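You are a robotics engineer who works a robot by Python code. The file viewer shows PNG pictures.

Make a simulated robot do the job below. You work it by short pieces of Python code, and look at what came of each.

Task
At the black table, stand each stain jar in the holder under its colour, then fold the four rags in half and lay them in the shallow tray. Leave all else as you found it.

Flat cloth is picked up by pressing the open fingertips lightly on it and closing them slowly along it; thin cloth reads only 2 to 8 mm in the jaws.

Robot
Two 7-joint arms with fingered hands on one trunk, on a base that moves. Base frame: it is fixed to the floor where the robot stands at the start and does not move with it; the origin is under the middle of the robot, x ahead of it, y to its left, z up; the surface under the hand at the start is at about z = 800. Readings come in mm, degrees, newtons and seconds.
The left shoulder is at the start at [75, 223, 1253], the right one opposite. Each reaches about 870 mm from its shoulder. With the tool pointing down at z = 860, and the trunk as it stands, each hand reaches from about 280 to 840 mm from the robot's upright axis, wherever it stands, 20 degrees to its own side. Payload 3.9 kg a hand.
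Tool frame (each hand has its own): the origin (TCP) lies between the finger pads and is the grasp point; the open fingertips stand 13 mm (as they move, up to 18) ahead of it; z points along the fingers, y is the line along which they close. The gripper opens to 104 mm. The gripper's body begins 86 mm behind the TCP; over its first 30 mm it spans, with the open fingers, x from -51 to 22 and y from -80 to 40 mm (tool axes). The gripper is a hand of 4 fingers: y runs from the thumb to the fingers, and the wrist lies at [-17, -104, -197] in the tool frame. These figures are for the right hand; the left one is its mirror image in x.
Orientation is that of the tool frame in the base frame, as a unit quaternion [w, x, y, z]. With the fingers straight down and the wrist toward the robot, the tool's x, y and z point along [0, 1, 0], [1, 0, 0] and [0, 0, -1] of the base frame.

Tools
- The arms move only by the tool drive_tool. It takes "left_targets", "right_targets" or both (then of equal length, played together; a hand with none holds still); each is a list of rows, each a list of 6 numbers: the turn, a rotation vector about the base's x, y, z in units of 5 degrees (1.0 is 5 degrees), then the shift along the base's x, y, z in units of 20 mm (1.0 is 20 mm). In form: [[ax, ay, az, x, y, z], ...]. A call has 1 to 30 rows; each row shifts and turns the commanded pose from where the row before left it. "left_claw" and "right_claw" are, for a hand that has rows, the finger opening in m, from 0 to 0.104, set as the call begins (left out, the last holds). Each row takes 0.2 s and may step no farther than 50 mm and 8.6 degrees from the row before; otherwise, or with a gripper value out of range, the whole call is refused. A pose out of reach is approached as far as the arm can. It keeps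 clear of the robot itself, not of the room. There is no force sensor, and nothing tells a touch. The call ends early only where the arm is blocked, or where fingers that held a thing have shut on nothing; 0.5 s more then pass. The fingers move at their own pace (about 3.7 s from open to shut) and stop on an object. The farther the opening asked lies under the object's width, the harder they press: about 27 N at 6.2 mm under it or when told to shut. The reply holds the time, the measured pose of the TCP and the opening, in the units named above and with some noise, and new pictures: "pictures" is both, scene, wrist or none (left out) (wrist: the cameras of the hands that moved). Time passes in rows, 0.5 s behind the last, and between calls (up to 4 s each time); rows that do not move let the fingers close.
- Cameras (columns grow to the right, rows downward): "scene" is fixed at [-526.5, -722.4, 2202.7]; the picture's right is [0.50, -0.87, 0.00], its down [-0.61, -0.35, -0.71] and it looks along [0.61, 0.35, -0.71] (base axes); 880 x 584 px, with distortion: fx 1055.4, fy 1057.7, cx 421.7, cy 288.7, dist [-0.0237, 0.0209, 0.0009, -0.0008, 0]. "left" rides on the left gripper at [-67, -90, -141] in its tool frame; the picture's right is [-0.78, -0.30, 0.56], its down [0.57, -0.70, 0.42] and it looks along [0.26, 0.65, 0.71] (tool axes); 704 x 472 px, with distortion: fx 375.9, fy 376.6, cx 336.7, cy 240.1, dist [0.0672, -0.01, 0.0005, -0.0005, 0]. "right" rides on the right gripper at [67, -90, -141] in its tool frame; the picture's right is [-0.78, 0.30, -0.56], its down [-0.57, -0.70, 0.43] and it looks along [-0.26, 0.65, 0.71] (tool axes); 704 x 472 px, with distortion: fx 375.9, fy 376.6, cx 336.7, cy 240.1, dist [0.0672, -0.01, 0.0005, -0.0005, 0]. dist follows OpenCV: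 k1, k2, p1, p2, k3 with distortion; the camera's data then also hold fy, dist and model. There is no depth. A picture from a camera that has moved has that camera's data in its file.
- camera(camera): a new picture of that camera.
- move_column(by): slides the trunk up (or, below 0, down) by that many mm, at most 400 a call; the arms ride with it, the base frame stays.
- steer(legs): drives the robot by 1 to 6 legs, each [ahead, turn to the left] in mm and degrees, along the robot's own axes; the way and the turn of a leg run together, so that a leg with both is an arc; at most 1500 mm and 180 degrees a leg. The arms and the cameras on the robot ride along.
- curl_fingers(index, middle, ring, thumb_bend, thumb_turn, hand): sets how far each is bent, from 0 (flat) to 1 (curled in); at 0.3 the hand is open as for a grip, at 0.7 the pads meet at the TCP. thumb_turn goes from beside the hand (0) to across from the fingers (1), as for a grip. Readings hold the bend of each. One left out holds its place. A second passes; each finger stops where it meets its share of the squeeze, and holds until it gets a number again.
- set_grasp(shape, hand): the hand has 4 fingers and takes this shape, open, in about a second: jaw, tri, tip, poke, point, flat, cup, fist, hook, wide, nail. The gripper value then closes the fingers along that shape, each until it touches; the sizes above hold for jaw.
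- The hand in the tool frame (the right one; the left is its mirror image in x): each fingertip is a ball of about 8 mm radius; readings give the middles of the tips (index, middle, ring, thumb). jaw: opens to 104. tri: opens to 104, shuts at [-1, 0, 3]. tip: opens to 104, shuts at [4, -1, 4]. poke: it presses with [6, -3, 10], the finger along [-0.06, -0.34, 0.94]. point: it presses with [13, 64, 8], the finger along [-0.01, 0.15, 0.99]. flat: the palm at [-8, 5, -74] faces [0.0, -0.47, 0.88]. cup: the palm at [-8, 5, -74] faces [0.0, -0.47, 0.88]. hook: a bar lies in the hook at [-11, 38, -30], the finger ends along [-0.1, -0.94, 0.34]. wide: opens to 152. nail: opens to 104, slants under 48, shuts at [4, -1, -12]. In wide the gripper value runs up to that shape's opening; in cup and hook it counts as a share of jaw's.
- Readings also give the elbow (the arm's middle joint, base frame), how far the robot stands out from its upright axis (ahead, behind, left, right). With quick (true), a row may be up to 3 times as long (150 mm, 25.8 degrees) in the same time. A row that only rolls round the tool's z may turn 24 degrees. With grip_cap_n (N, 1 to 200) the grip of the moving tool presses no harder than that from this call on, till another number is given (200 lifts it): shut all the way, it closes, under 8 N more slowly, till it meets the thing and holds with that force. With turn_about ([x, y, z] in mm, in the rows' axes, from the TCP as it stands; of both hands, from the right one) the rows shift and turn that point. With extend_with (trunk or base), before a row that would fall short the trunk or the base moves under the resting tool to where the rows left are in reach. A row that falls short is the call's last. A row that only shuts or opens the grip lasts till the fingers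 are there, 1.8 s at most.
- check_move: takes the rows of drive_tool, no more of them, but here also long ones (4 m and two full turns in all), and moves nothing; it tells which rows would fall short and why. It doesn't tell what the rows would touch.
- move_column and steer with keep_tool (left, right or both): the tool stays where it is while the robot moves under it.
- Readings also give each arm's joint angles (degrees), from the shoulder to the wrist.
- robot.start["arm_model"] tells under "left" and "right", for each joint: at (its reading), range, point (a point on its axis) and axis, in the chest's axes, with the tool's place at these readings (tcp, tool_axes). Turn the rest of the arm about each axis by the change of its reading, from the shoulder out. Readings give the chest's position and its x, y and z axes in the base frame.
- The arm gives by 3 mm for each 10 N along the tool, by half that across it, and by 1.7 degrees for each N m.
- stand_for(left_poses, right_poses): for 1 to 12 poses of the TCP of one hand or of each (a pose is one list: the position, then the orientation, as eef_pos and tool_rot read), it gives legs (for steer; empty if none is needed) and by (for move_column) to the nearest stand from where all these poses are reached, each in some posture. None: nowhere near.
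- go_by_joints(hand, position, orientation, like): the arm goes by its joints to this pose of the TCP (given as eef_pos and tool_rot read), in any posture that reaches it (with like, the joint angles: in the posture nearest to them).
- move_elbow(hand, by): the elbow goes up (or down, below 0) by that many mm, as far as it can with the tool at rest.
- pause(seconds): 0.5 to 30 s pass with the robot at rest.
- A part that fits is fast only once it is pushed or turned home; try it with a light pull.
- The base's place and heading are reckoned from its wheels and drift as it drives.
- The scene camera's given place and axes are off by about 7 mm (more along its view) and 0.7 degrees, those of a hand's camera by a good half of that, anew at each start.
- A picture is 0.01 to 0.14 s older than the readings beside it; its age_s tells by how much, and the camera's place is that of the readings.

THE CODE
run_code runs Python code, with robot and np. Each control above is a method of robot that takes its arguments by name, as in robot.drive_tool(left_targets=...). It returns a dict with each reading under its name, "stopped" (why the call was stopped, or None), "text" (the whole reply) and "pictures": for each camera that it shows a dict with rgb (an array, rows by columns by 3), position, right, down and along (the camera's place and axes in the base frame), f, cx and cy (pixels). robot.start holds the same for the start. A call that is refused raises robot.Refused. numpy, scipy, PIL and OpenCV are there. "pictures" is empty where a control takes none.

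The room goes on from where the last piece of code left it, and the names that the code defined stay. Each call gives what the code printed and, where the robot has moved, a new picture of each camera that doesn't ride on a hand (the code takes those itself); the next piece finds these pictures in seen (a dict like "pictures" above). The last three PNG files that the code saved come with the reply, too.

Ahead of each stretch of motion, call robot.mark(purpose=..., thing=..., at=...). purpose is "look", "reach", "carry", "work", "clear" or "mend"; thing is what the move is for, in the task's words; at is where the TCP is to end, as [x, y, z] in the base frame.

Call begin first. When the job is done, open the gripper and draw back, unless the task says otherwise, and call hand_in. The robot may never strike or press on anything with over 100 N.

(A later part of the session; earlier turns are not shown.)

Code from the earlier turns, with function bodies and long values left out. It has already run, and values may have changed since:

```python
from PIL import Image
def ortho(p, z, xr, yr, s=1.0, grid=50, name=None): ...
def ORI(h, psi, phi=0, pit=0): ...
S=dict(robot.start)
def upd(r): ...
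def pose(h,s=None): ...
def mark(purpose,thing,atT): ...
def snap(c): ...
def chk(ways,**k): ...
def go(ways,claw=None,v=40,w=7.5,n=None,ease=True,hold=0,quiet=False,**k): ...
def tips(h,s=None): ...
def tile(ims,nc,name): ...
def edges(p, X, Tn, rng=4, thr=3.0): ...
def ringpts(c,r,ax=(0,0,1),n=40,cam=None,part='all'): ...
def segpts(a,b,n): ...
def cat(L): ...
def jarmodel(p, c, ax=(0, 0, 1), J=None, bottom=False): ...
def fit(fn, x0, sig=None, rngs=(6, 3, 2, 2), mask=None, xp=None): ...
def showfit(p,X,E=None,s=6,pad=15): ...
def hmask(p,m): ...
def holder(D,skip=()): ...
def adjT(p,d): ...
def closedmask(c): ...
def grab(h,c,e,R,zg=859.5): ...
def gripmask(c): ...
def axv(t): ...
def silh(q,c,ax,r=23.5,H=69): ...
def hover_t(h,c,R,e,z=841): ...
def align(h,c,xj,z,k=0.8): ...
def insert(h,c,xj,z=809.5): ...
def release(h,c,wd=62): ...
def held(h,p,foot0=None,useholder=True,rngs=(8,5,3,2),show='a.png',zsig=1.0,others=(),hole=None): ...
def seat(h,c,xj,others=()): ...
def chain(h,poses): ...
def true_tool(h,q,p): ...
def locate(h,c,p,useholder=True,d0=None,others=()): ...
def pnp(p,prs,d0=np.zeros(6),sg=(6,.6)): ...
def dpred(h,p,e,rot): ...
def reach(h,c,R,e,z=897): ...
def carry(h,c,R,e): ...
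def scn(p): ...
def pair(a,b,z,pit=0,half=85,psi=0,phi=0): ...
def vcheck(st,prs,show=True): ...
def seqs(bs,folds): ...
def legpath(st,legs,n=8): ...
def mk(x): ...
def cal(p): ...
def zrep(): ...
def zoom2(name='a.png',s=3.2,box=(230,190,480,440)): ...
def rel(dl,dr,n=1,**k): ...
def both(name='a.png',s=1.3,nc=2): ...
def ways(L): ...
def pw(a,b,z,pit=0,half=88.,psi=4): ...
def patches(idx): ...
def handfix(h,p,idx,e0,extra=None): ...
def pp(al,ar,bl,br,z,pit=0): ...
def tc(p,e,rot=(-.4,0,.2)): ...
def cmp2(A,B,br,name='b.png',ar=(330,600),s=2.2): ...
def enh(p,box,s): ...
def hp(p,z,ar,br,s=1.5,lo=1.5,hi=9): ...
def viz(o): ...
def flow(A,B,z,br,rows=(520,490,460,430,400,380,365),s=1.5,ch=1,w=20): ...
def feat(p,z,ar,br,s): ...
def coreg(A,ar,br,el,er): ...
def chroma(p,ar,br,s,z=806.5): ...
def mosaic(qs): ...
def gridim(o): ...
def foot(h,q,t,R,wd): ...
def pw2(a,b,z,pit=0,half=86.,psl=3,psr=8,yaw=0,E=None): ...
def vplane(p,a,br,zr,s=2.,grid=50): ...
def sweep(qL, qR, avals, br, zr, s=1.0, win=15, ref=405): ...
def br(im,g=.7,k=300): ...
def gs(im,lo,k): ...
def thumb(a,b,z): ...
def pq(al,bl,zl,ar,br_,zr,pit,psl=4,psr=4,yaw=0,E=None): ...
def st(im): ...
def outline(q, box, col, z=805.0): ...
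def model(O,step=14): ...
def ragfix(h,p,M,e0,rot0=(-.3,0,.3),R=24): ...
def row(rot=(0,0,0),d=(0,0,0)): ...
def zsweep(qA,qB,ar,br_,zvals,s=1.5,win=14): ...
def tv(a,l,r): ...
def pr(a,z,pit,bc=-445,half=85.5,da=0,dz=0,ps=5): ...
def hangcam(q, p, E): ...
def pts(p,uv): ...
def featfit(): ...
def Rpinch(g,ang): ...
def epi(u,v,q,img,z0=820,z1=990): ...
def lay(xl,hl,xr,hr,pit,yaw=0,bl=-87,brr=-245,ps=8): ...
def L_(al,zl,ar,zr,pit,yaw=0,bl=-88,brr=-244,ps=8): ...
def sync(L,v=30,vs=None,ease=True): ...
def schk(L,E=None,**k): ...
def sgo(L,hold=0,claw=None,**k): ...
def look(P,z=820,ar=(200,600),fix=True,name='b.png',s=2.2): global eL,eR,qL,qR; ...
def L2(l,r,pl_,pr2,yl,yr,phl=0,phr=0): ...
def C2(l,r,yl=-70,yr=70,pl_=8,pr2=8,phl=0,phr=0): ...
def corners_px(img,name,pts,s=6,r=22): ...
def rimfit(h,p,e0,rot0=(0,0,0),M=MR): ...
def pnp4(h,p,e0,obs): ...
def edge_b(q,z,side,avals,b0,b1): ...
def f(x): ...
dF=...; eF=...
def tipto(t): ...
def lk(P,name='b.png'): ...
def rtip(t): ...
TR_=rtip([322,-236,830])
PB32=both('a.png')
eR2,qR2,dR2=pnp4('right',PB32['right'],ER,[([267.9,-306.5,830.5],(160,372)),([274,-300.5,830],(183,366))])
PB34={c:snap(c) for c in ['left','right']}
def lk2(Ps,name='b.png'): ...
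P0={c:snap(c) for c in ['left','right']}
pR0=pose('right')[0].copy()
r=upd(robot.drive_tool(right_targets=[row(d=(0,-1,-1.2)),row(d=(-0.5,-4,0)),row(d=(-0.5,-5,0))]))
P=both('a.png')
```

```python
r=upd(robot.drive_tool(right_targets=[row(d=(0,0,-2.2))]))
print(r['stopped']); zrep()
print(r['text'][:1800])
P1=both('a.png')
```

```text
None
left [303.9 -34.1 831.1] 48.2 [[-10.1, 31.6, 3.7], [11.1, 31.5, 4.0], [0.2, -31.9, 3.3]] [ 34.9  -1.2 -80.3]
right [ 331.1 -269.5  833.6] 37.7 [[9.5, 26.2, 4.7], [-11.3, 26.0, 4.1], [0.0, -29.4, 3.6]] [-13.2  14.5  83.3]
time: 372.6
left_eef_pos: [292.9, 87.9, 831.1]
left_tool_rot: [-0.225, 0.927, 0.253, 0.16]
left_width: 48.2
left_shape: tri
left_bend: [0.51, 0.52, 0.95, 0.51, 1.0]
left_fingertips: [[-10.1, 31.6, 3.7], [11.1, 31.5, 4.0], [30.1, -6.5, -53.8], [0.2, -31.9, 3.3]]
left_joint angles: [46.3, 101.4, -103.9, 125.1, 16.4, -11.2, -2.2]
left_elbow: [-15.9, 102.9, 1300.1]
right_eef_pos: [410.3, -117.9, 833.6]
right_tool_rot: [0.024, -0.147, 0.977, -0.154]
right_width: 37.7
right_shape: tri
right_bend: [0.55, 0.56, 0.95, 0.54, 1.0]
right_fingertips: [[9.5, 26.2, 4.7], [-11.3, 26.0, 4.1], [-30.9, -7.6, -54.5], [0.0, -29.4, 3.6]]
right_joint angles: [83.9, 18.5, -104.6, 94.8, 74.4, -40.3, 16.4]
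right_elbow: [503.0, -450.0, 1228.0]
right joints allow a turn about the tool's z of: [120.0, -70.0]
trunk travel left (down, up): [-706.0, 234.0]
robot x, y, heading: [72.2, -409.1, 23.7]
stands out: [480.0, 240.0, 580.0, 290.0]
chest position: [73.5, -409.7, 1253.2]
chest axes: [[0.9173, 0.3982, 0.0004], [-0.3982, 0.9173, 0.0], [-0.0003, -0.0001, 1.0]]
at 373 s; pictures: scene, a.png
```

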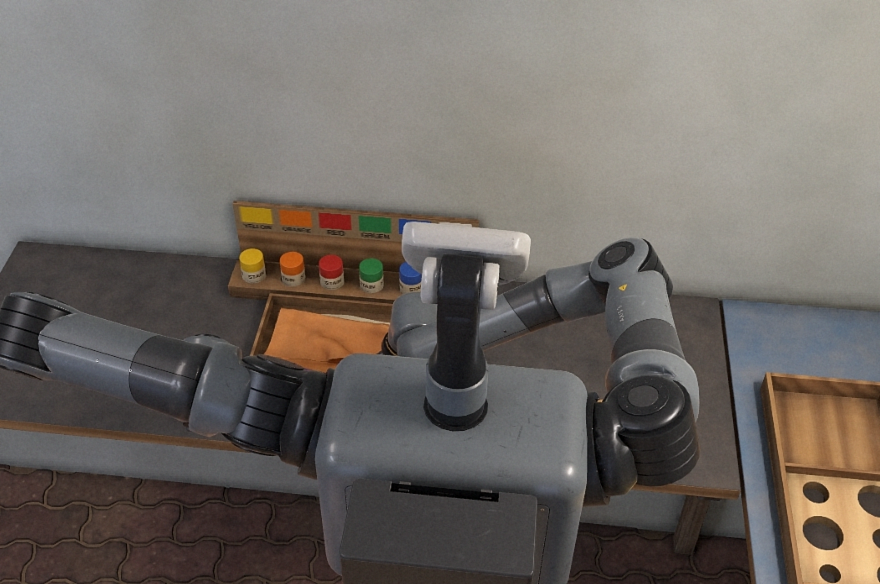

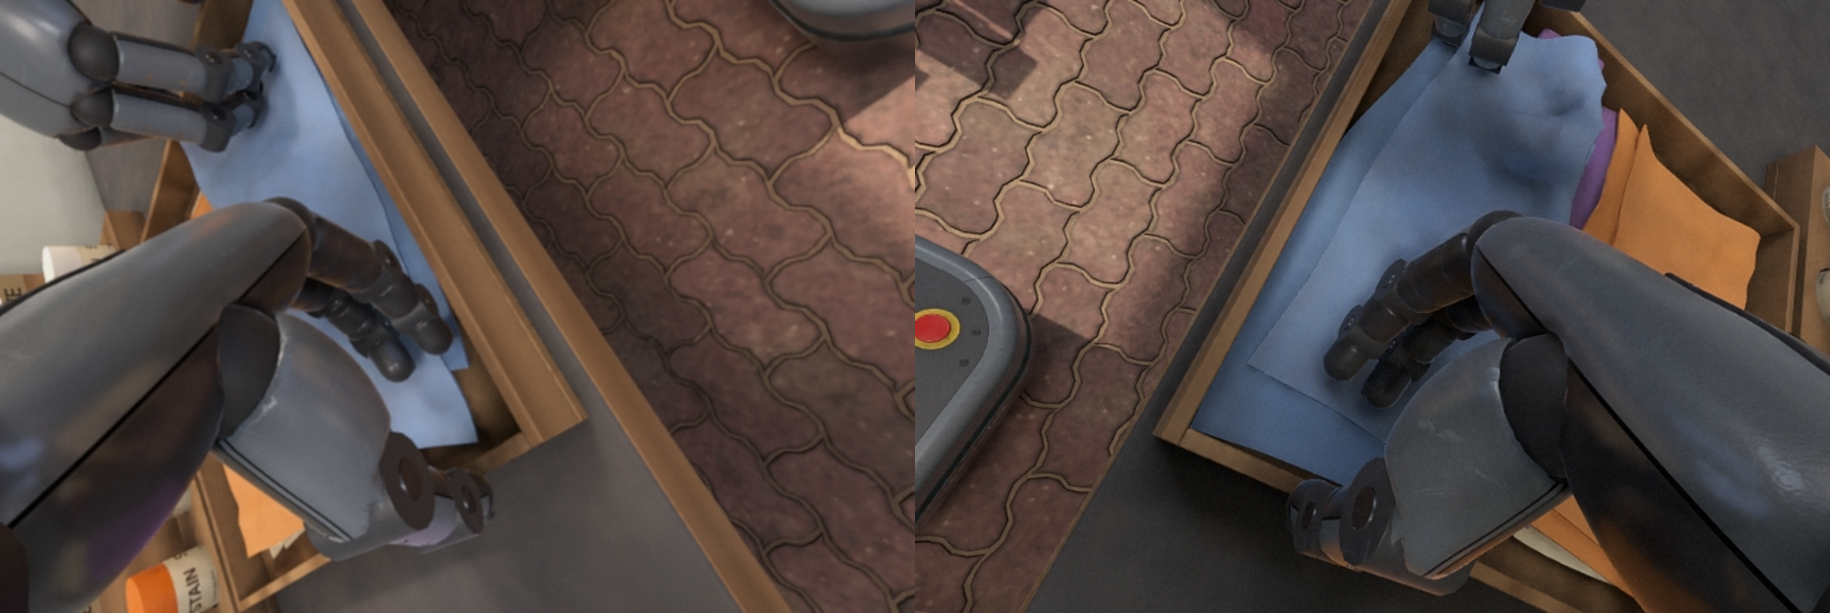

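```python
zrep()
P1=both('a.png'); lk2([P0,P1])
p,R=pose('right')
for n,t in zip(['idx','mid','ring','thumb'],S['right_fingertips']): print(n,np.round(p+eR2+R@np.array(t),1))
```

```text
left [303.9 -34.1 831.1] 48.2 [[-10.1, 31.6, 3.7], [11.1, 31.5, 4.0], [0.2, -31.9, 3.3]] [ 34.9  -1.2 -80.3]
right [ 331.1 -269.5  833.6] 37.7 [[9.5, 26.2, 4.7], [-11.3, 26.0, 4.1], [0.0, -29.4, 3.6]] [-13.2  14.5  83.3]
idx [ 313.9 -258.2  823.8]
mid [ 334.6 -260.4  824.5]
ring [ 352.5 -276.3  890.6]
thumb [ 317.8 -311.5  842. ]
at 373 s; pictures: a.png, b.png
```

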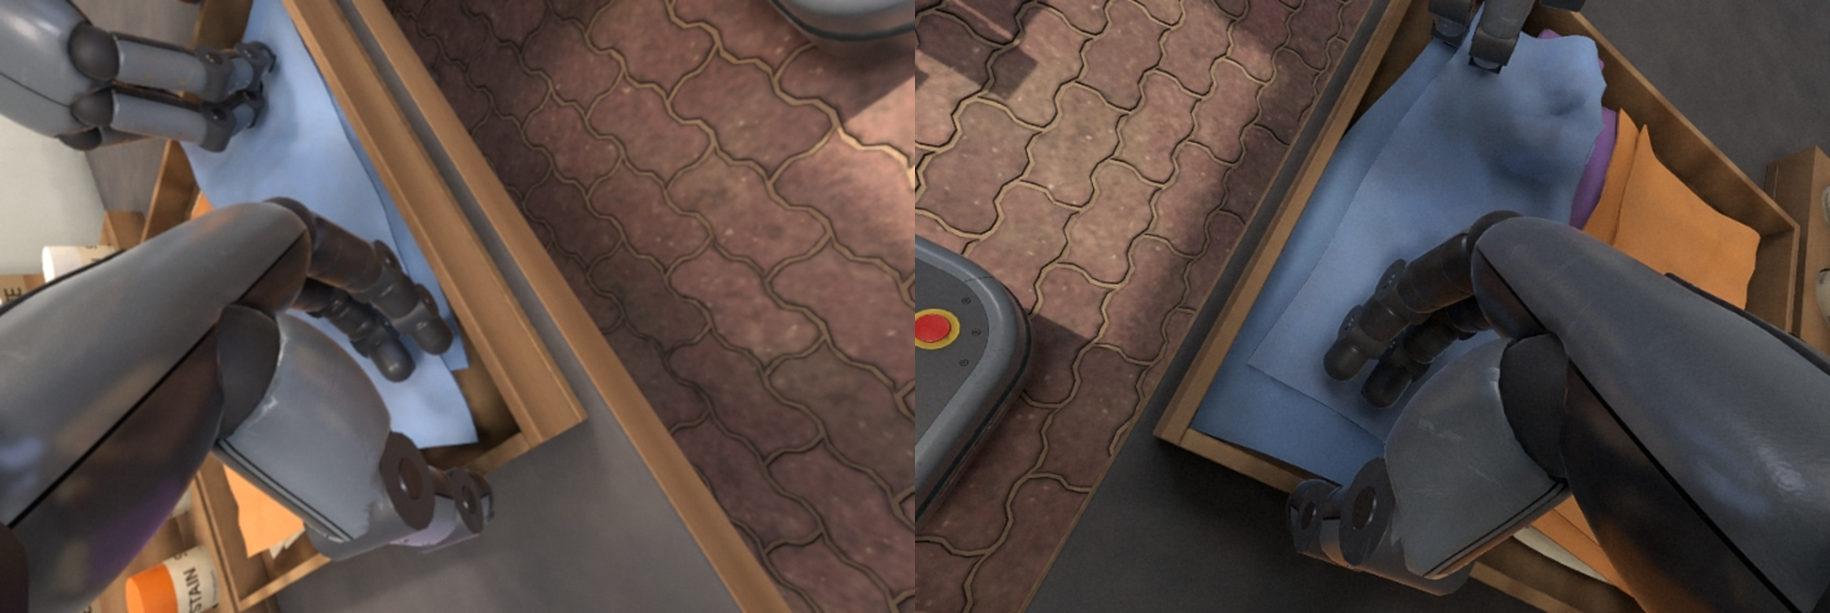

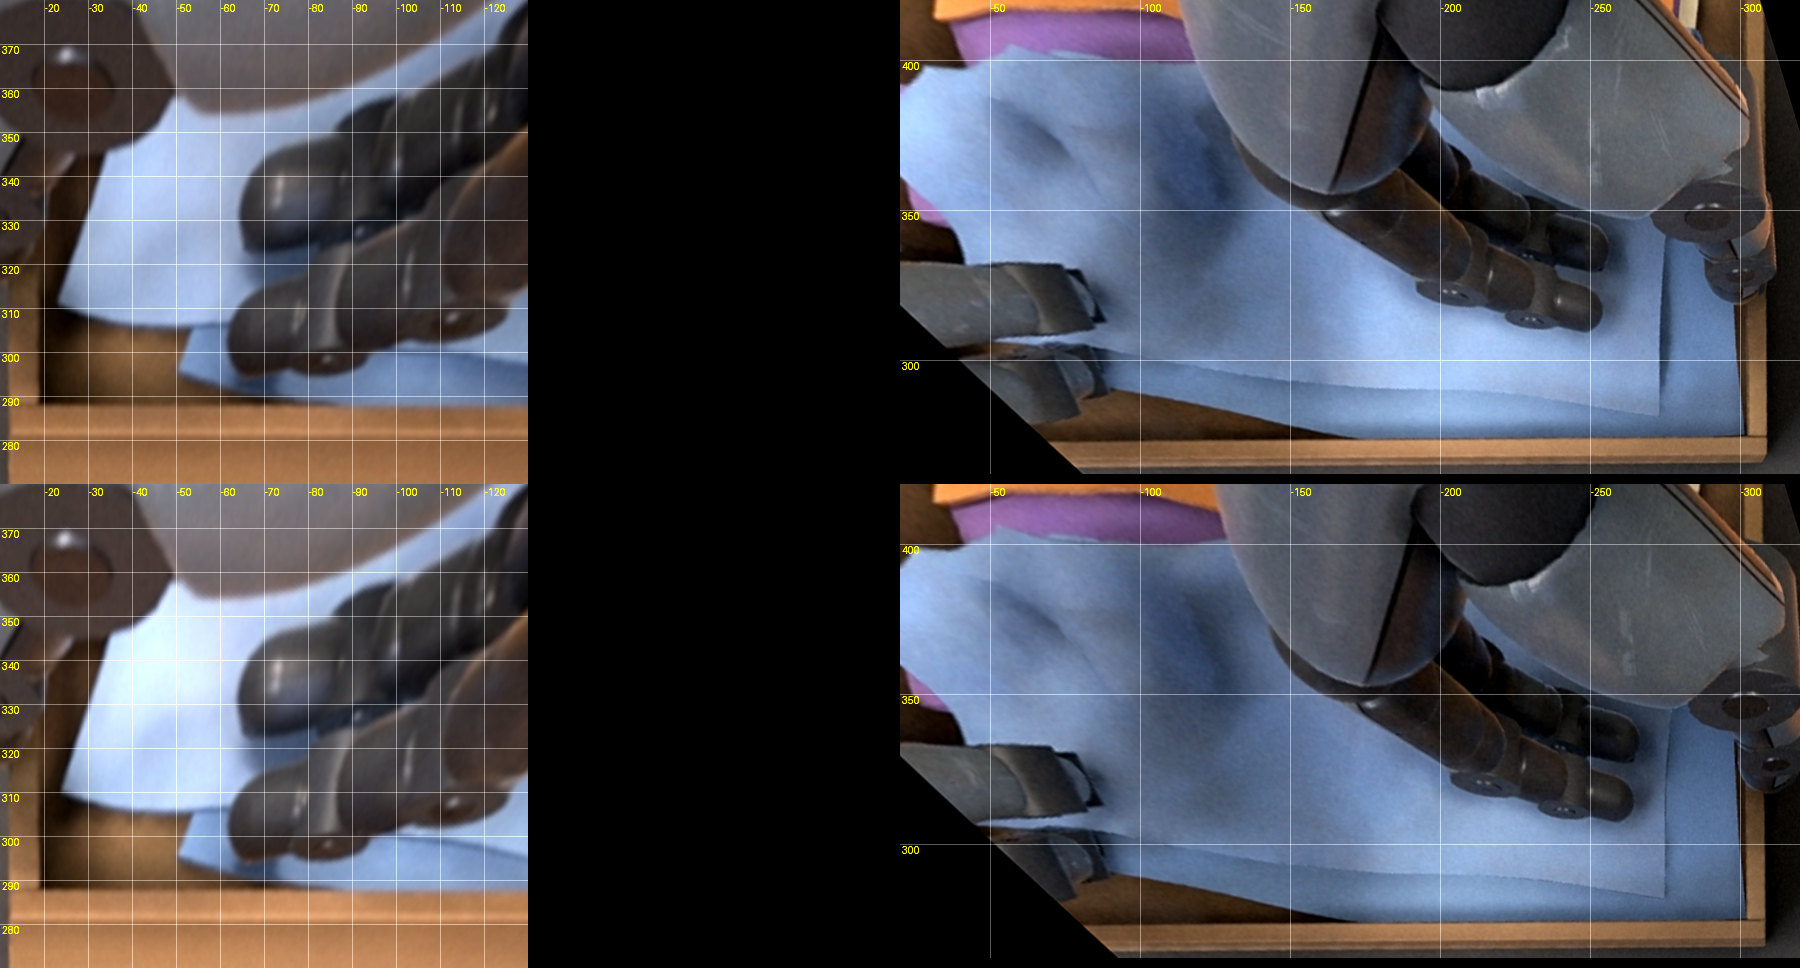

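```python
mark('work','blue rag',pose('right')[0]+np.array([0,-9,0]))
r=upd(robot.drive_tool(right_targets=[row(d=(-0.4,-4,-0.5)),row(d=(-0.4,-5,0))]))
print(r['stopped']); zrep()
P2=both('a.png'); lk2([P1,P2])
```

```text
None
left [303.8 -34.3 831.1] 48.3 [[-10.1, 31.6, 3.7], [11.1, 31.5, 4.0], [0.2, -31.9, 3.3]] [ 35.   -1.3 -80.2]
right [ 330.8 -278.5  833.3] 35.8 [[9.0, 27.3, 4.3], [-11.3, 26.0, 4.1], [-0.7, -27.1, 3.4]] [-13.1  14.4  83.3]
at 373 s; pictures: scene, a.png, b.png
```

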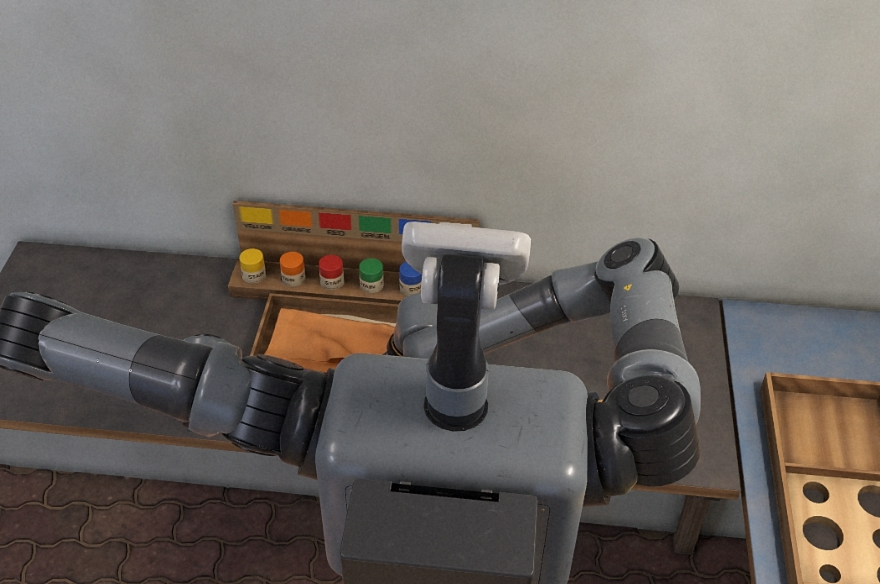

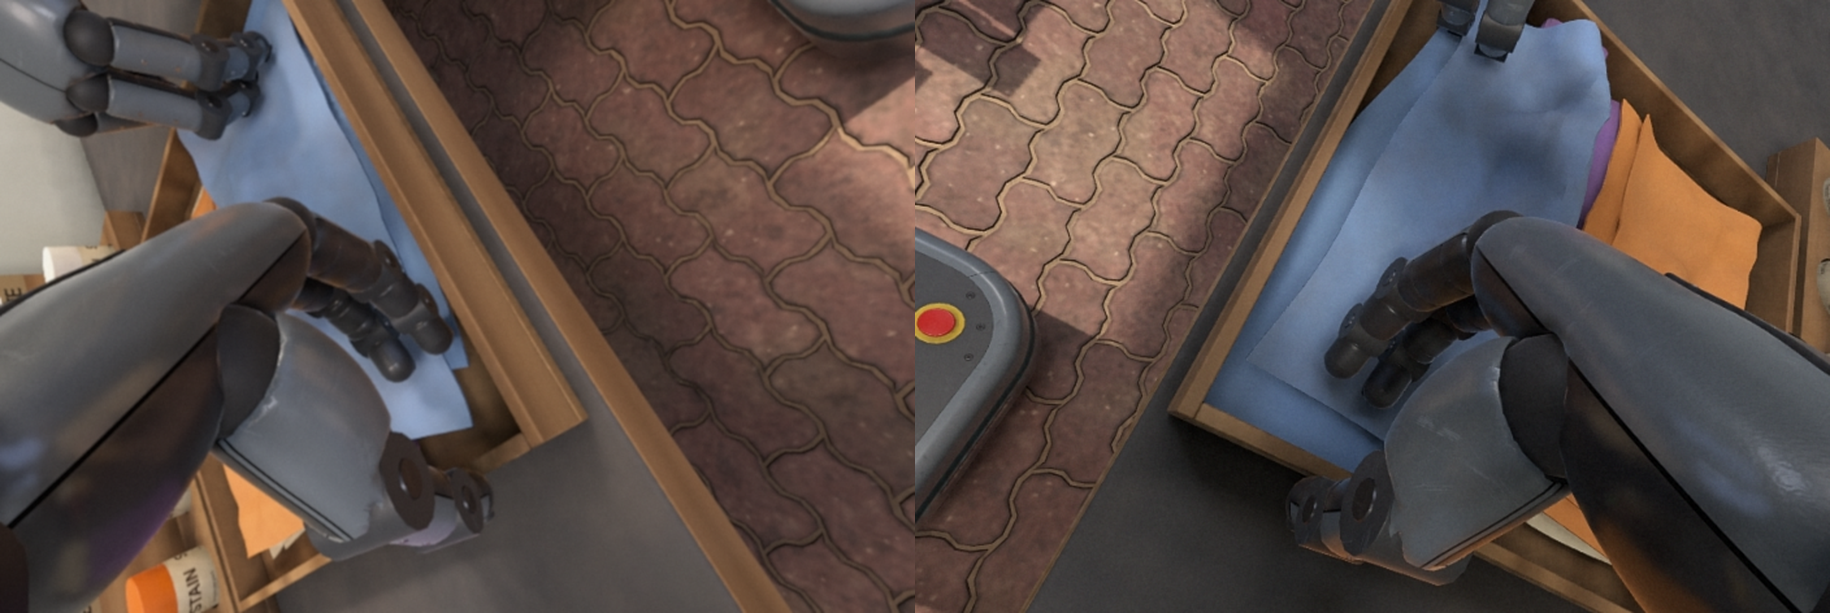

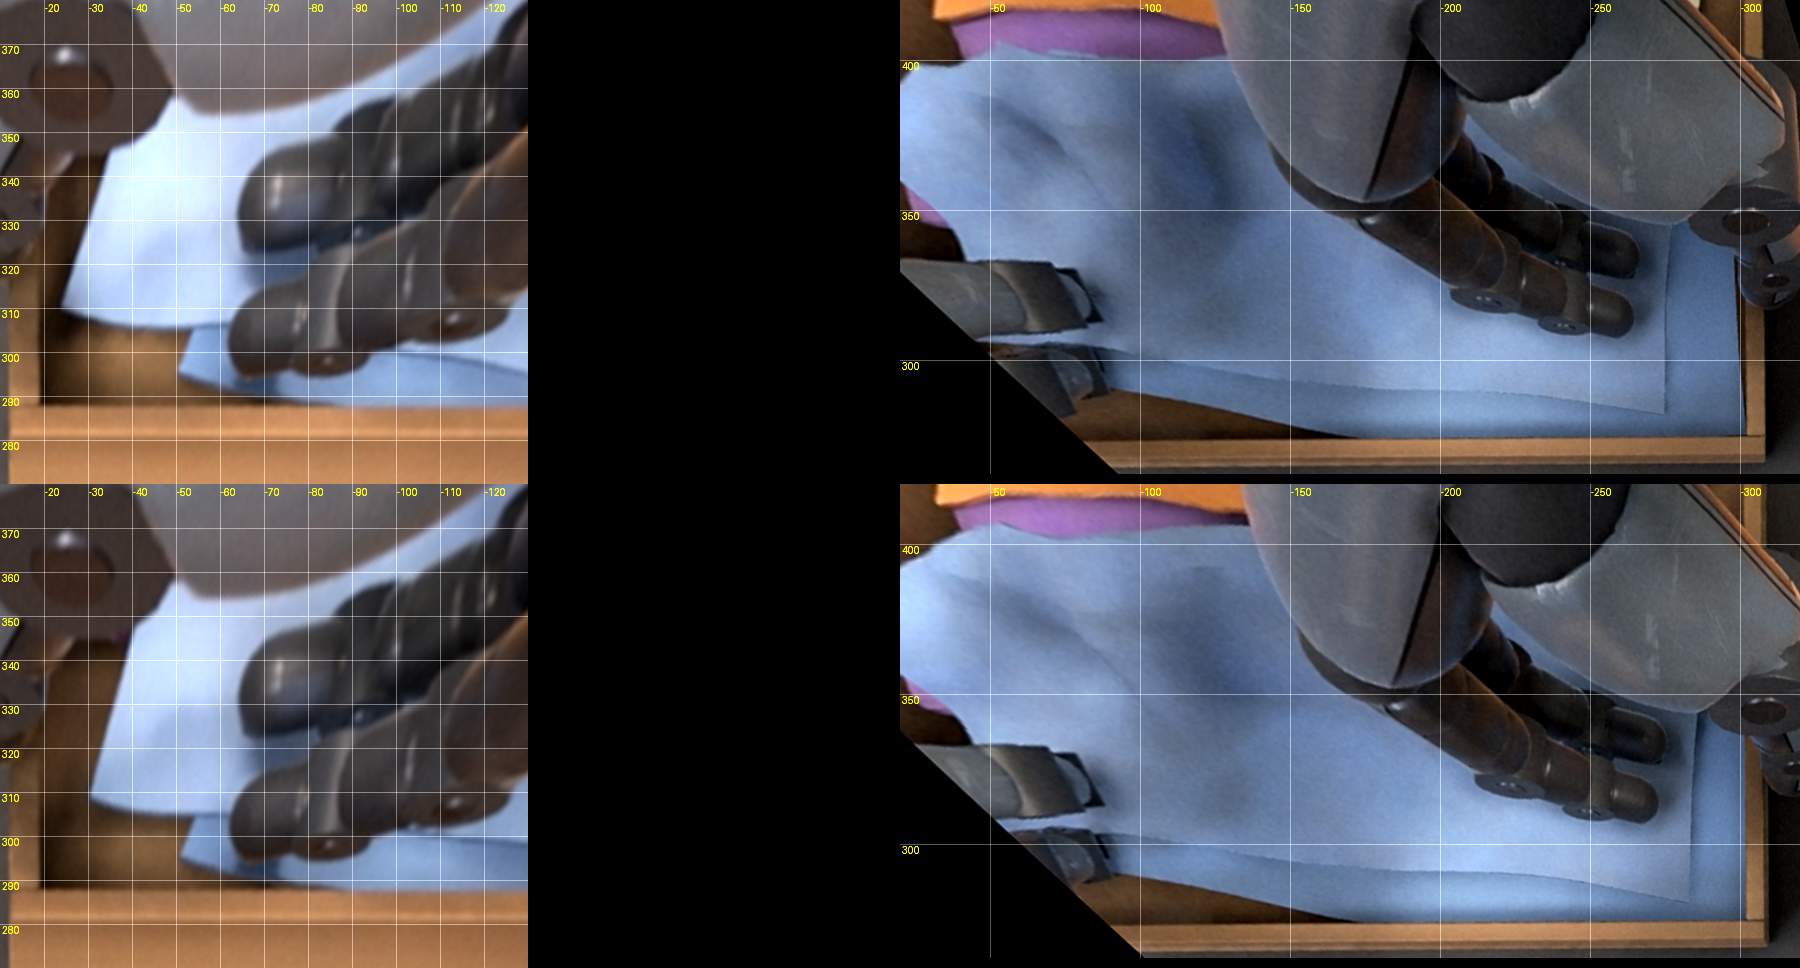

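```python
mark('work','blue rag',pose('right')[0]+np.array([-3,-12,0]))
r=upd(robot.drive_tool(right_targets=[row(d=(-1,-4,0)),row(d=(-1,-4.5,0)),row(d=(-1,-3.5,0))]))
print(r['stopped']); zrep()
P3=both('a.png'); lk2([P2,P3])
```

```text
None
left [303.9 -34.3 831. ] 48.3 [[-10.1, 31.6, 3.7], [11.1, 31.5, 4.0], [0.2, -31.9, 3.3]] [ 35.   -1.3 -80.2]
right [ 327.9 -291.   832.8] 35.1 [[8.9, 25.5, 4.3], [-11.3, 26.0, 4.1], [-0.7, -27.1, 3.4]] [-13.1  14.4  83.3]
at 374 s; pictures: scene, a.png, b.png
```

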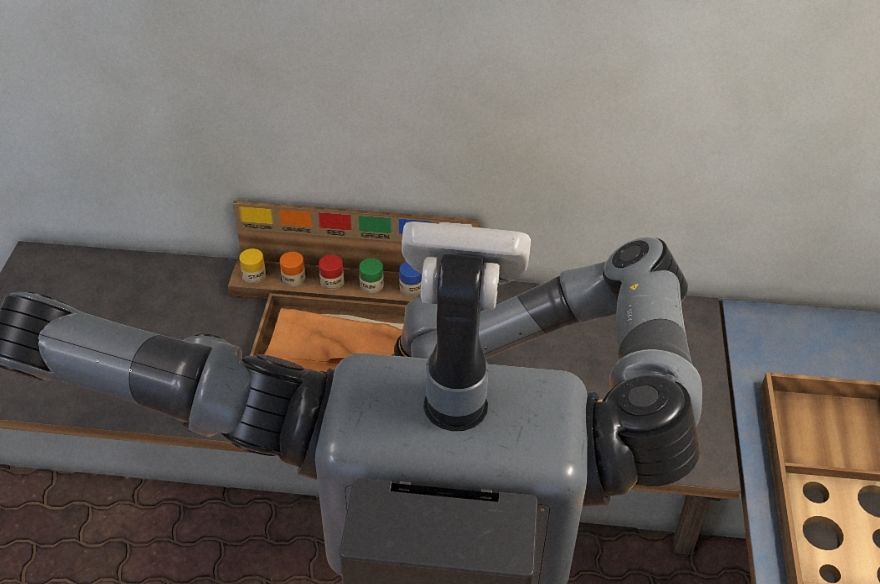

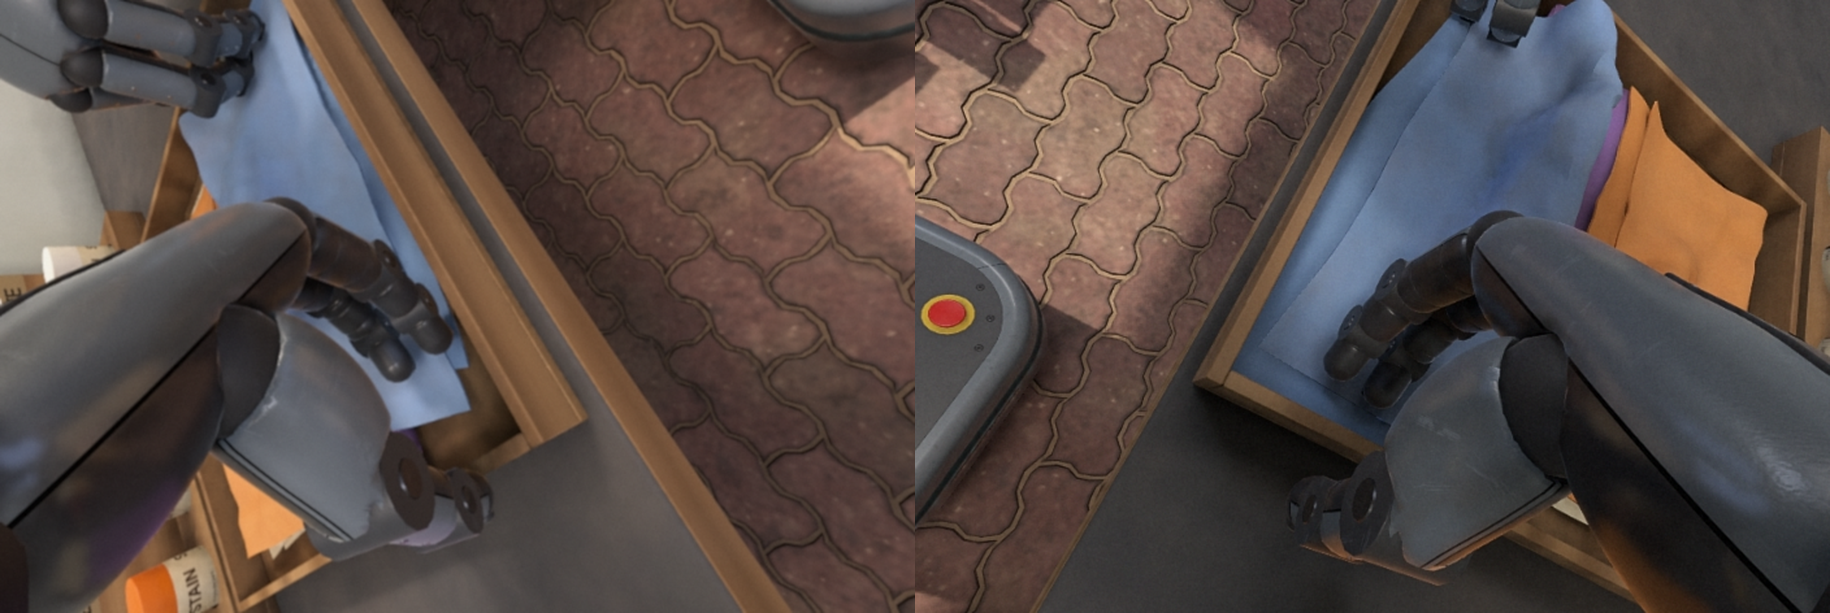

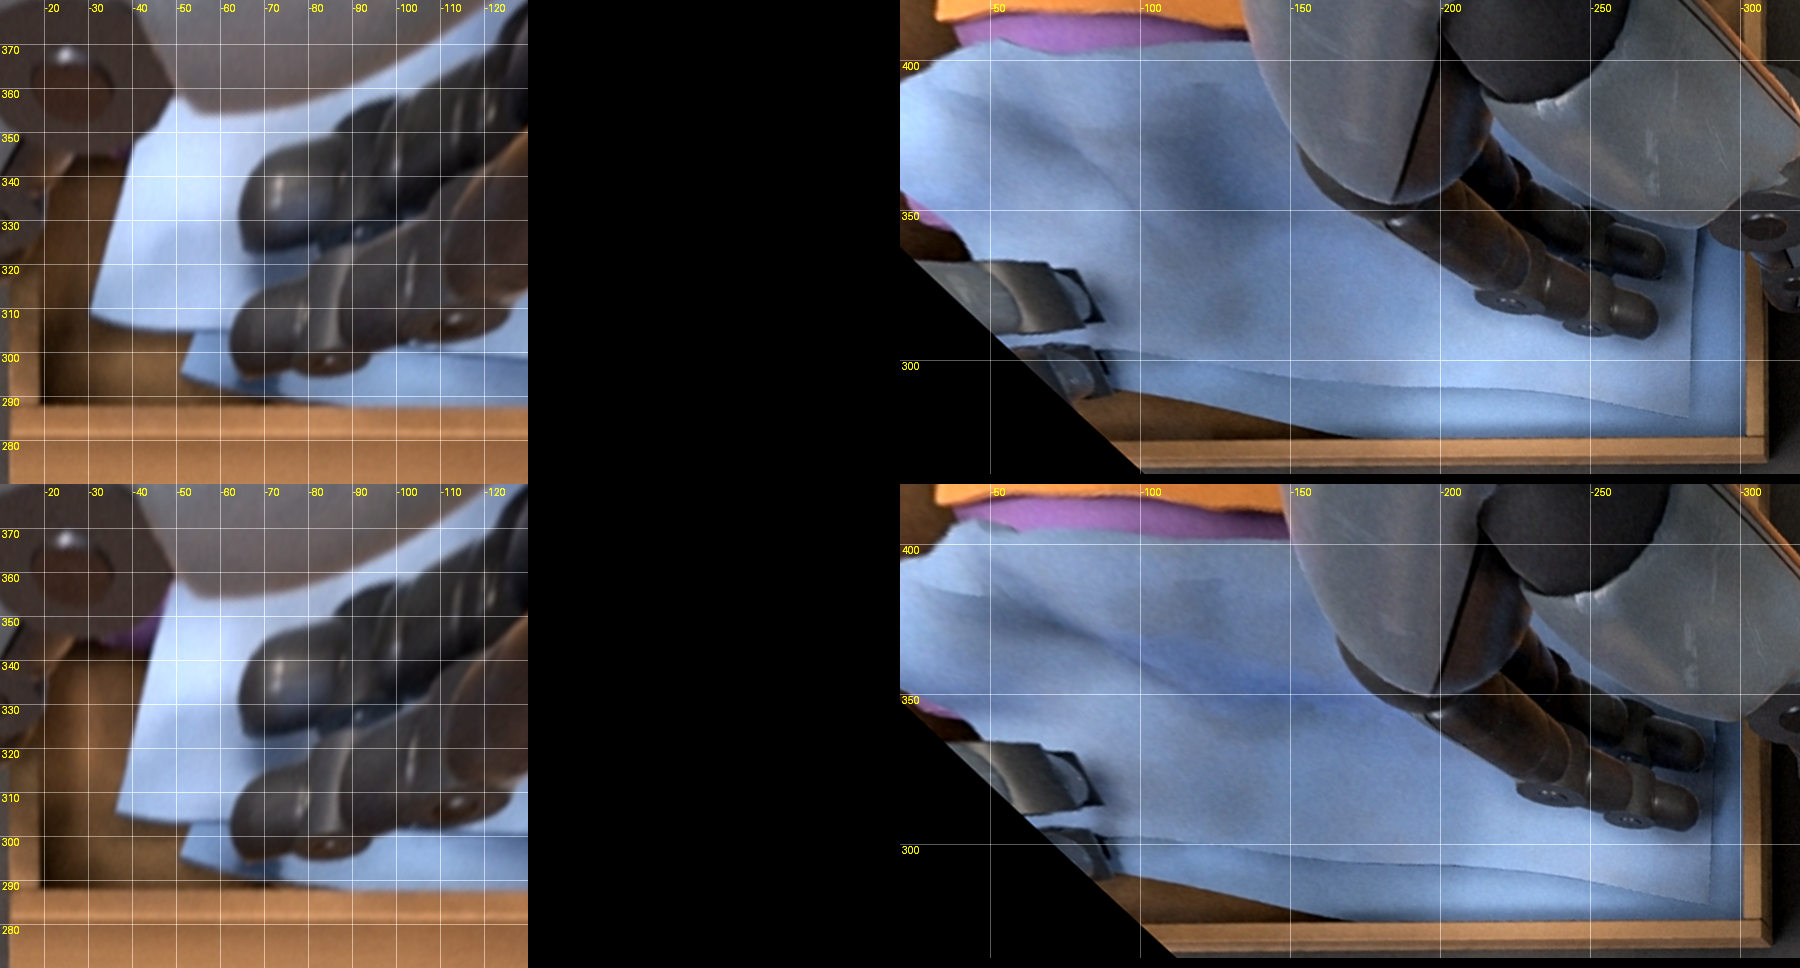

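```python
pl,Rl=pose('left'); pr,Rr_=pose('right')
W={'left':[(pl+[0,0,25],Rl),(pl+[2,4,75],Rl),(np.array([345,5,985.]),ORI('left',35,0,0))],
   'right':[(pr+[0,0,25],Rr_),(pr+[0,-4,75],Rr_),(np.array([345,-325,990.]),ORI('right',35,0,0))]}
print(chk(W))
```

```text
11 rows: every row is in reach
left fingertips at the last pose, as now bent (base frame): [[345.0, 124.0, 980.0], [349.0, 144.0, 980.0], [315.0, 171.0, 1038.0], [283.0, 147.0, 981.0]]
right fingertips at the last pose, as now bent (base frame): [[451.0, -137.0, 985.0], [468.0, -147.0, 985.0], [467.0, -185.0, 1044.0], [430.0, -187.0, 987.0]]
{'left': (array([[303.9, -34.3, 831. ],
       [303.9, -34.3, 850.3],
       [304.8, -32.5, 888.7],
       [307.1, -28.5, 915.5],
       [310. , -24.7, 932.2],
       [313.5, -20.7, 946.9],
       [317.8, -16.5, 959.4],
       [322.8, -12.1, 969.6],
       [328.6,  -7.3, 977.3],
       [335. ,  -2.3, 982.4],
       [342.3,   3. , 984.8],
       [345. ,   5. , 985. ]]), Rotation.from_matrix(array([[[ 0.9,  0.2,  0.4],
                             [ 0. , -0.9,  0.4],
                             [ 0.4, -0.3, -0.8]],
                     
                            [[ 0.9,  0.2,  0.4],
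                             [ 0. , -0.9,  0.4],
                             [ 0.4, -0.3, -0.8]],
                     
                            [[ 0.9,  0.2,  0.4],
                             [ 0. , -0.9,  0.4],
                             [ 0.4, -0.3, -0.8]],
                     
                            [[ 0.9,  0.2,  0.3],
                             [ 0.1, -0.9,  0.4],
                             [ 0.4, -0.3, -0.9]],
                     
                            [[ 0.9,  0.3,  0.3],
                             [ 0.2, -0.9,  0.3],
                             [ 0.4, -0.2, -0.9]],
                     
                            [[ 0.9,  0.4,  0.2],
                             [ 0.3, -0.9,  0.3],
                             [ 0.3, -0.2, -0.9]],
                     
                            [[ 0.8,  0.5,  0.2],
                             [ 0.5, -0.9,  0.3],
                             [ 0.3, -0.1, -1. ]],
                     
                            [[ 0.8,  0.6,  0.1],
                             [ 0.6, -0.8,  0.2],
                             [ 0.2, -0.1, -1. ]],
                     
                            [[ 0.7,  0.7,  0.1],
                             [ 0.6, -0.7,  0.2],
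                             [ 0.2, -0.1, -1. ]],
                     
                            [[ 0.7,  0.7,  0. ],
                             [ 0.7, -0.7,  0.1],
                             [ 0.1, -0. , -1. ]],
                     
                            [[ 0.6,  0.8,  0. ],
                             [ 0.8, -0.6,  0. ],
                             [ 0. , -0. , -1. ]],
                     
                            [[ 0.6,  0.8, -0. ],
                             [ 0.8, -0.6, -0. ],
                             [-0. , -0. , -1. ]]]))), 'right': (array([[ 327.9, -291. ,  832.8],
       [ 327.9, -291. ,  850.7],
       [ 327.9, -292.4,  886.1],
       [ 328. , -296.2,  914.9],
       [ 328.5, -299.6,  932.4],
       [ 329.7, -303.1,  948. ],
       [ 331.5, -306.7,  961.5],
       [ 333.8, -310.6,  972.6],
       [ 336.6, -314.6,  981.2],
       [ 339.9, -318.9,  987. ],
       [ 343.6, -323.4,  989.8],
       [ 345. , -325. ,  990. ]]), Rotation.from_matrix(array([[[-1. ,  0.1, -0. ],
                             [ 0.1,  0.9, -0.3],
                             [-0. , -0.3, -1. ]],
                     
                            [[-1. ,  0.1, -0. ],
                             [ 0.1,  0.9, -0.3],
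                             [-0. , -0.3, -1. ]],
                     
                            [[-1. ,  0.1, -0. ],
                             [ 0.1,  0.9, -0.3],
                             [-0. , -0.3, -1. ]],
                     
                            [[-1. ,  0.1, -0. ],
                             [ 0.1,  0.9, -0.3],
                             [-0. , -0.3, -1. ]],
                     
                            [[-1. ,  0.3, -0. ],
                             [ 0.3,  0.9, -0.3],
                             [-0. , -0.3, -1. ]],
                     
                            [[-0.9,  0.4, -0. ],
                             [ 0.4,  0.9, -0.2],
                             [-0. , -0.2, -1. ]],
                     
                            [[-0.9,  0.5, -0.1],
                             [ 0.5,  0.9, -0.2],
                             [-0. , -0.2, -1. ]],
                     
                            [[-0.8,  0.6, -0. ],
                             [ 0.6,  0.8, -0.1],
                             [-0. , -0.1, -1. ]],
                     
                            [[-0.8,  0.6, -0. ],
                             [ 0.6,  0.8, -0.1],
                             [-0. , -0.1, -1. ]],
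                     
                            [[-0.7,  0.7, -0. ],
                             [ 0.7,  0.7, -0.1],
                             [-0. , -0.1, -1. ]],
                     
                            [[-0.6,  0.8, -0. ],
                             [ 0.8,  0.6, -0. ],
                             [-0. , -0. , -1. ]],
                     
                            [[-0.6,  0.8,  0. ],
                             [ 0.8,  0.6, -0. ],
                             [-0. ,  0. , -1. ]]])))}
at 374 s; pictures: scene
```

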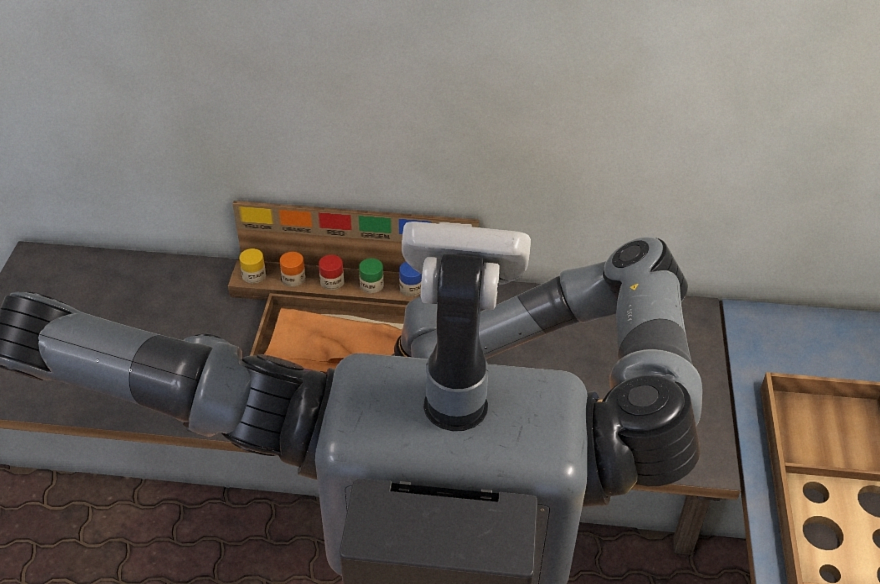

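```python
mark('clear','blue rag',np.array([345,-325,990.]))
go({'left':[(pl+[0,0,45],Rl)],'right':[(pr+[0,0,45],Rr_)]},v=25,quiet=True)
go({'left':[(pl+[2,4,85],Rl),(np.array([345,5,985.]),ORI('left',35,0,0))],
    'right':[(pr+[0,-4,85],Rr_),(np.array([345,-325,990.]),ORI('right',35,0,0))]},claw={'left':104,'right':104},quiet=True)
zrep()
P=both('a.png'); look(P,ar=(220,680),fix=False)
```

```text
left [345.3   5.1 985.4] 94.2 [[-11.9, 58.9, 3.0], [11.0, 59.8, 4.2], [0.0, -60.5, 0.7]] [  0.2   0.1 -35.1]
right [ 344.8 -325.   990.4] 102.3 [[12.2, 57.2, 2.6], [-10.8, 59.1, 3.6], [-0.1, -59.9, 0.5]] [-0.1  0.2 35. ]
at 378 s; pictures: scene, a.png, b.png
```

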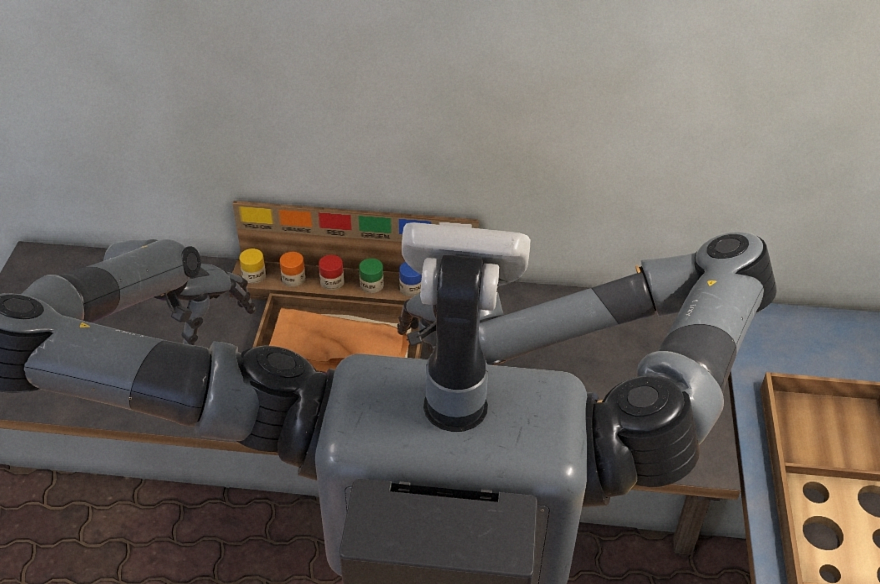

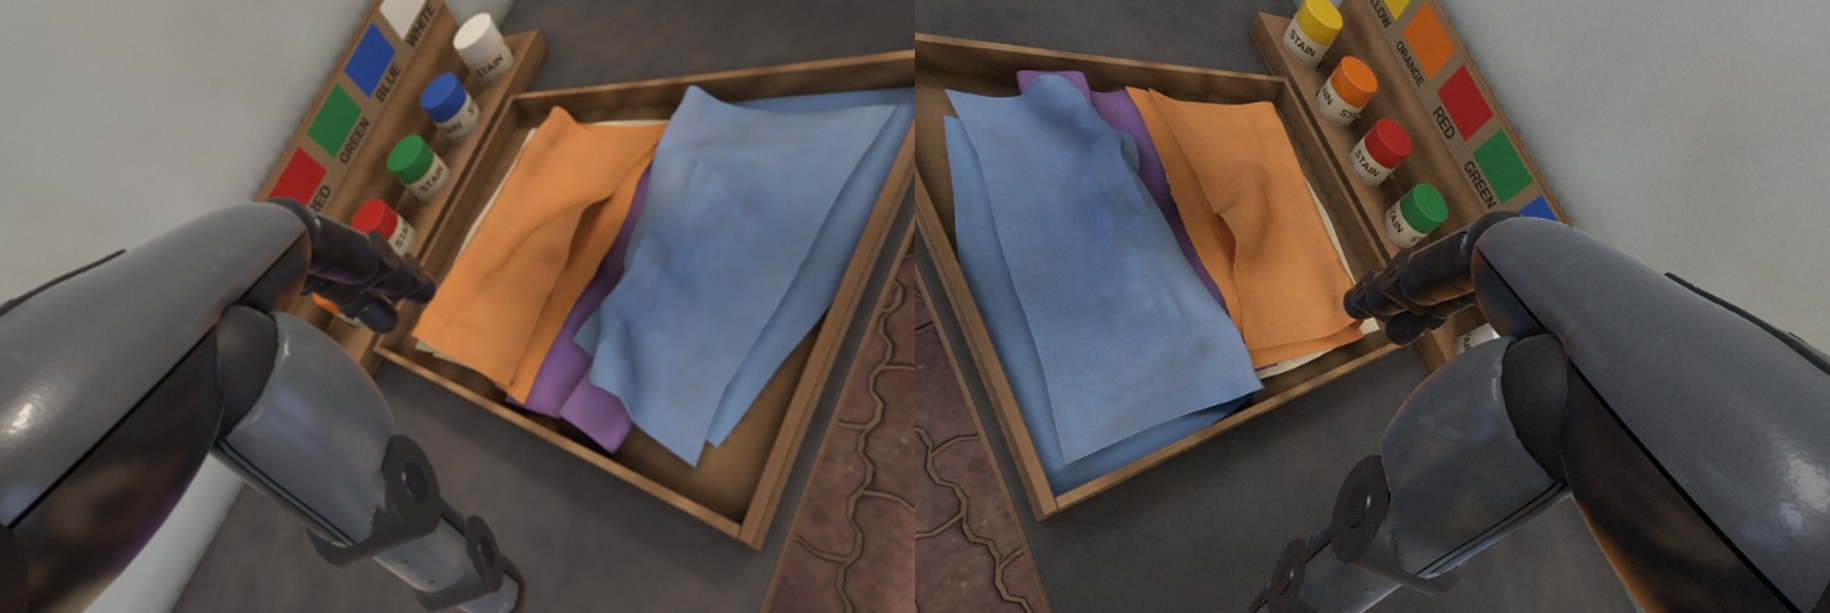

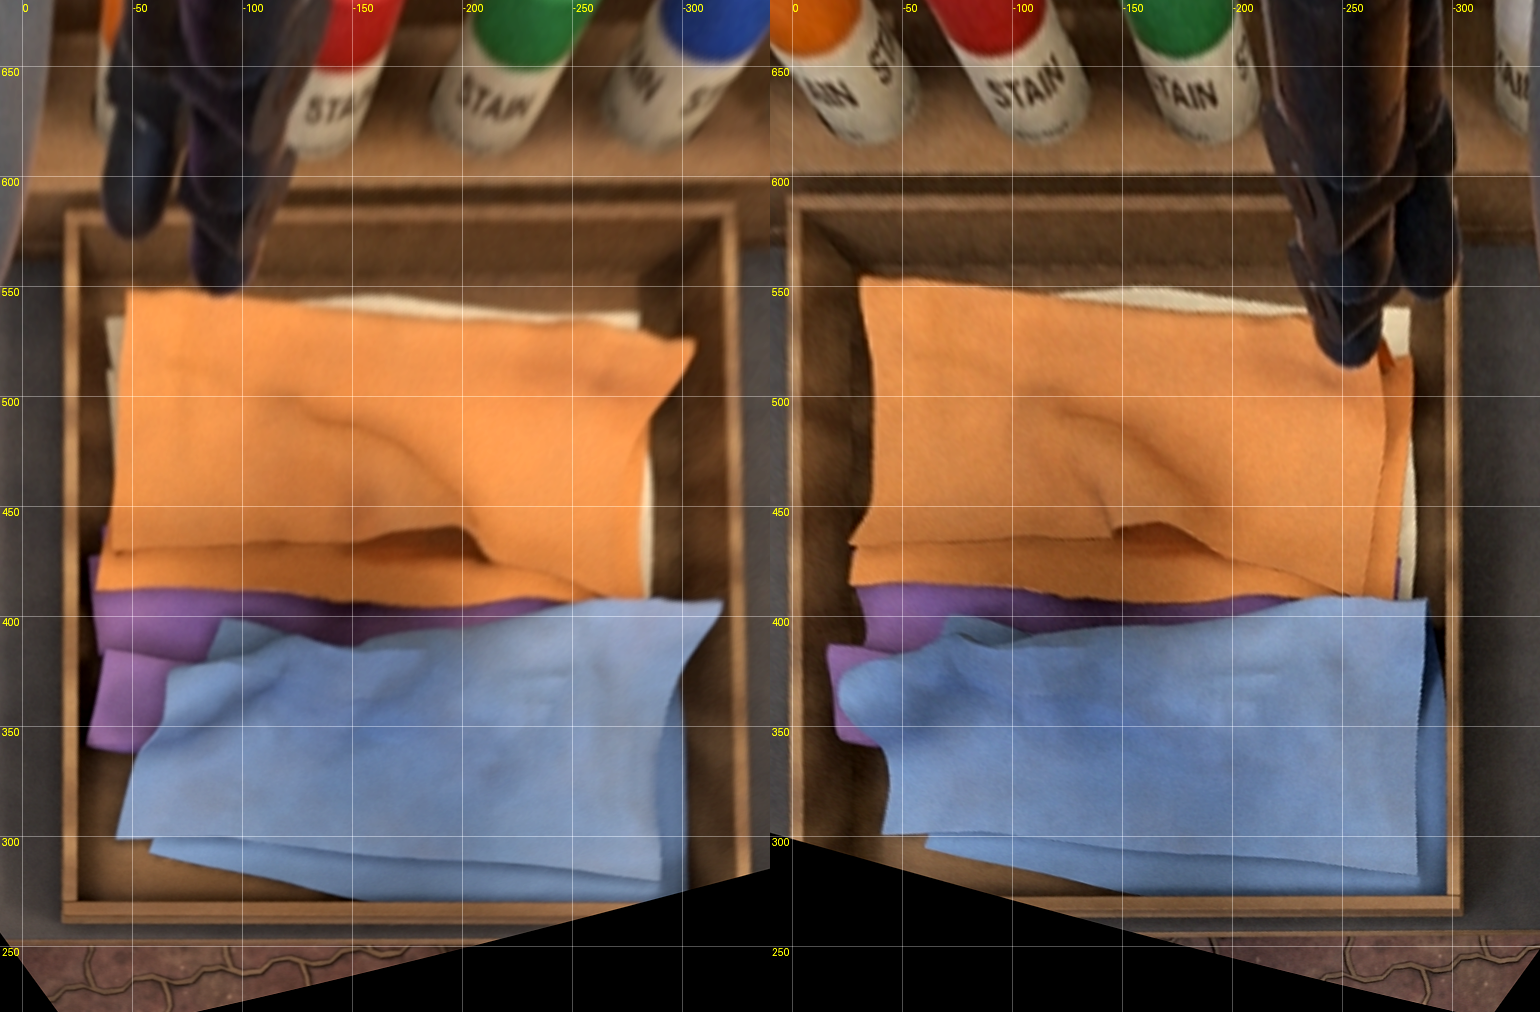

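```python
P={c:snap(c) for c in ['left','right']}
A=Image.fromarray(P['left']['rgb']).crop((270,30,704,430)).resize((976,900),Image.LANCZOS)
B=Image.fromarray(P['right']['rgb']).crop((0,20,434,420)).resize((976,900),Image.LANCZOS)
tile([A,B],2,'a.png')
sc=snap('scene'); Image.fromarray(sc['rgb']).crop((180,170,520,400)).resize((1360,920),Image.LANCZOS).save('b.png')
Image.fromarray(robot.start['pictures']['scene']['rgb']).save('c.png')
```

```text
at 381 s; pictures: a.png, b.png, c.png
```

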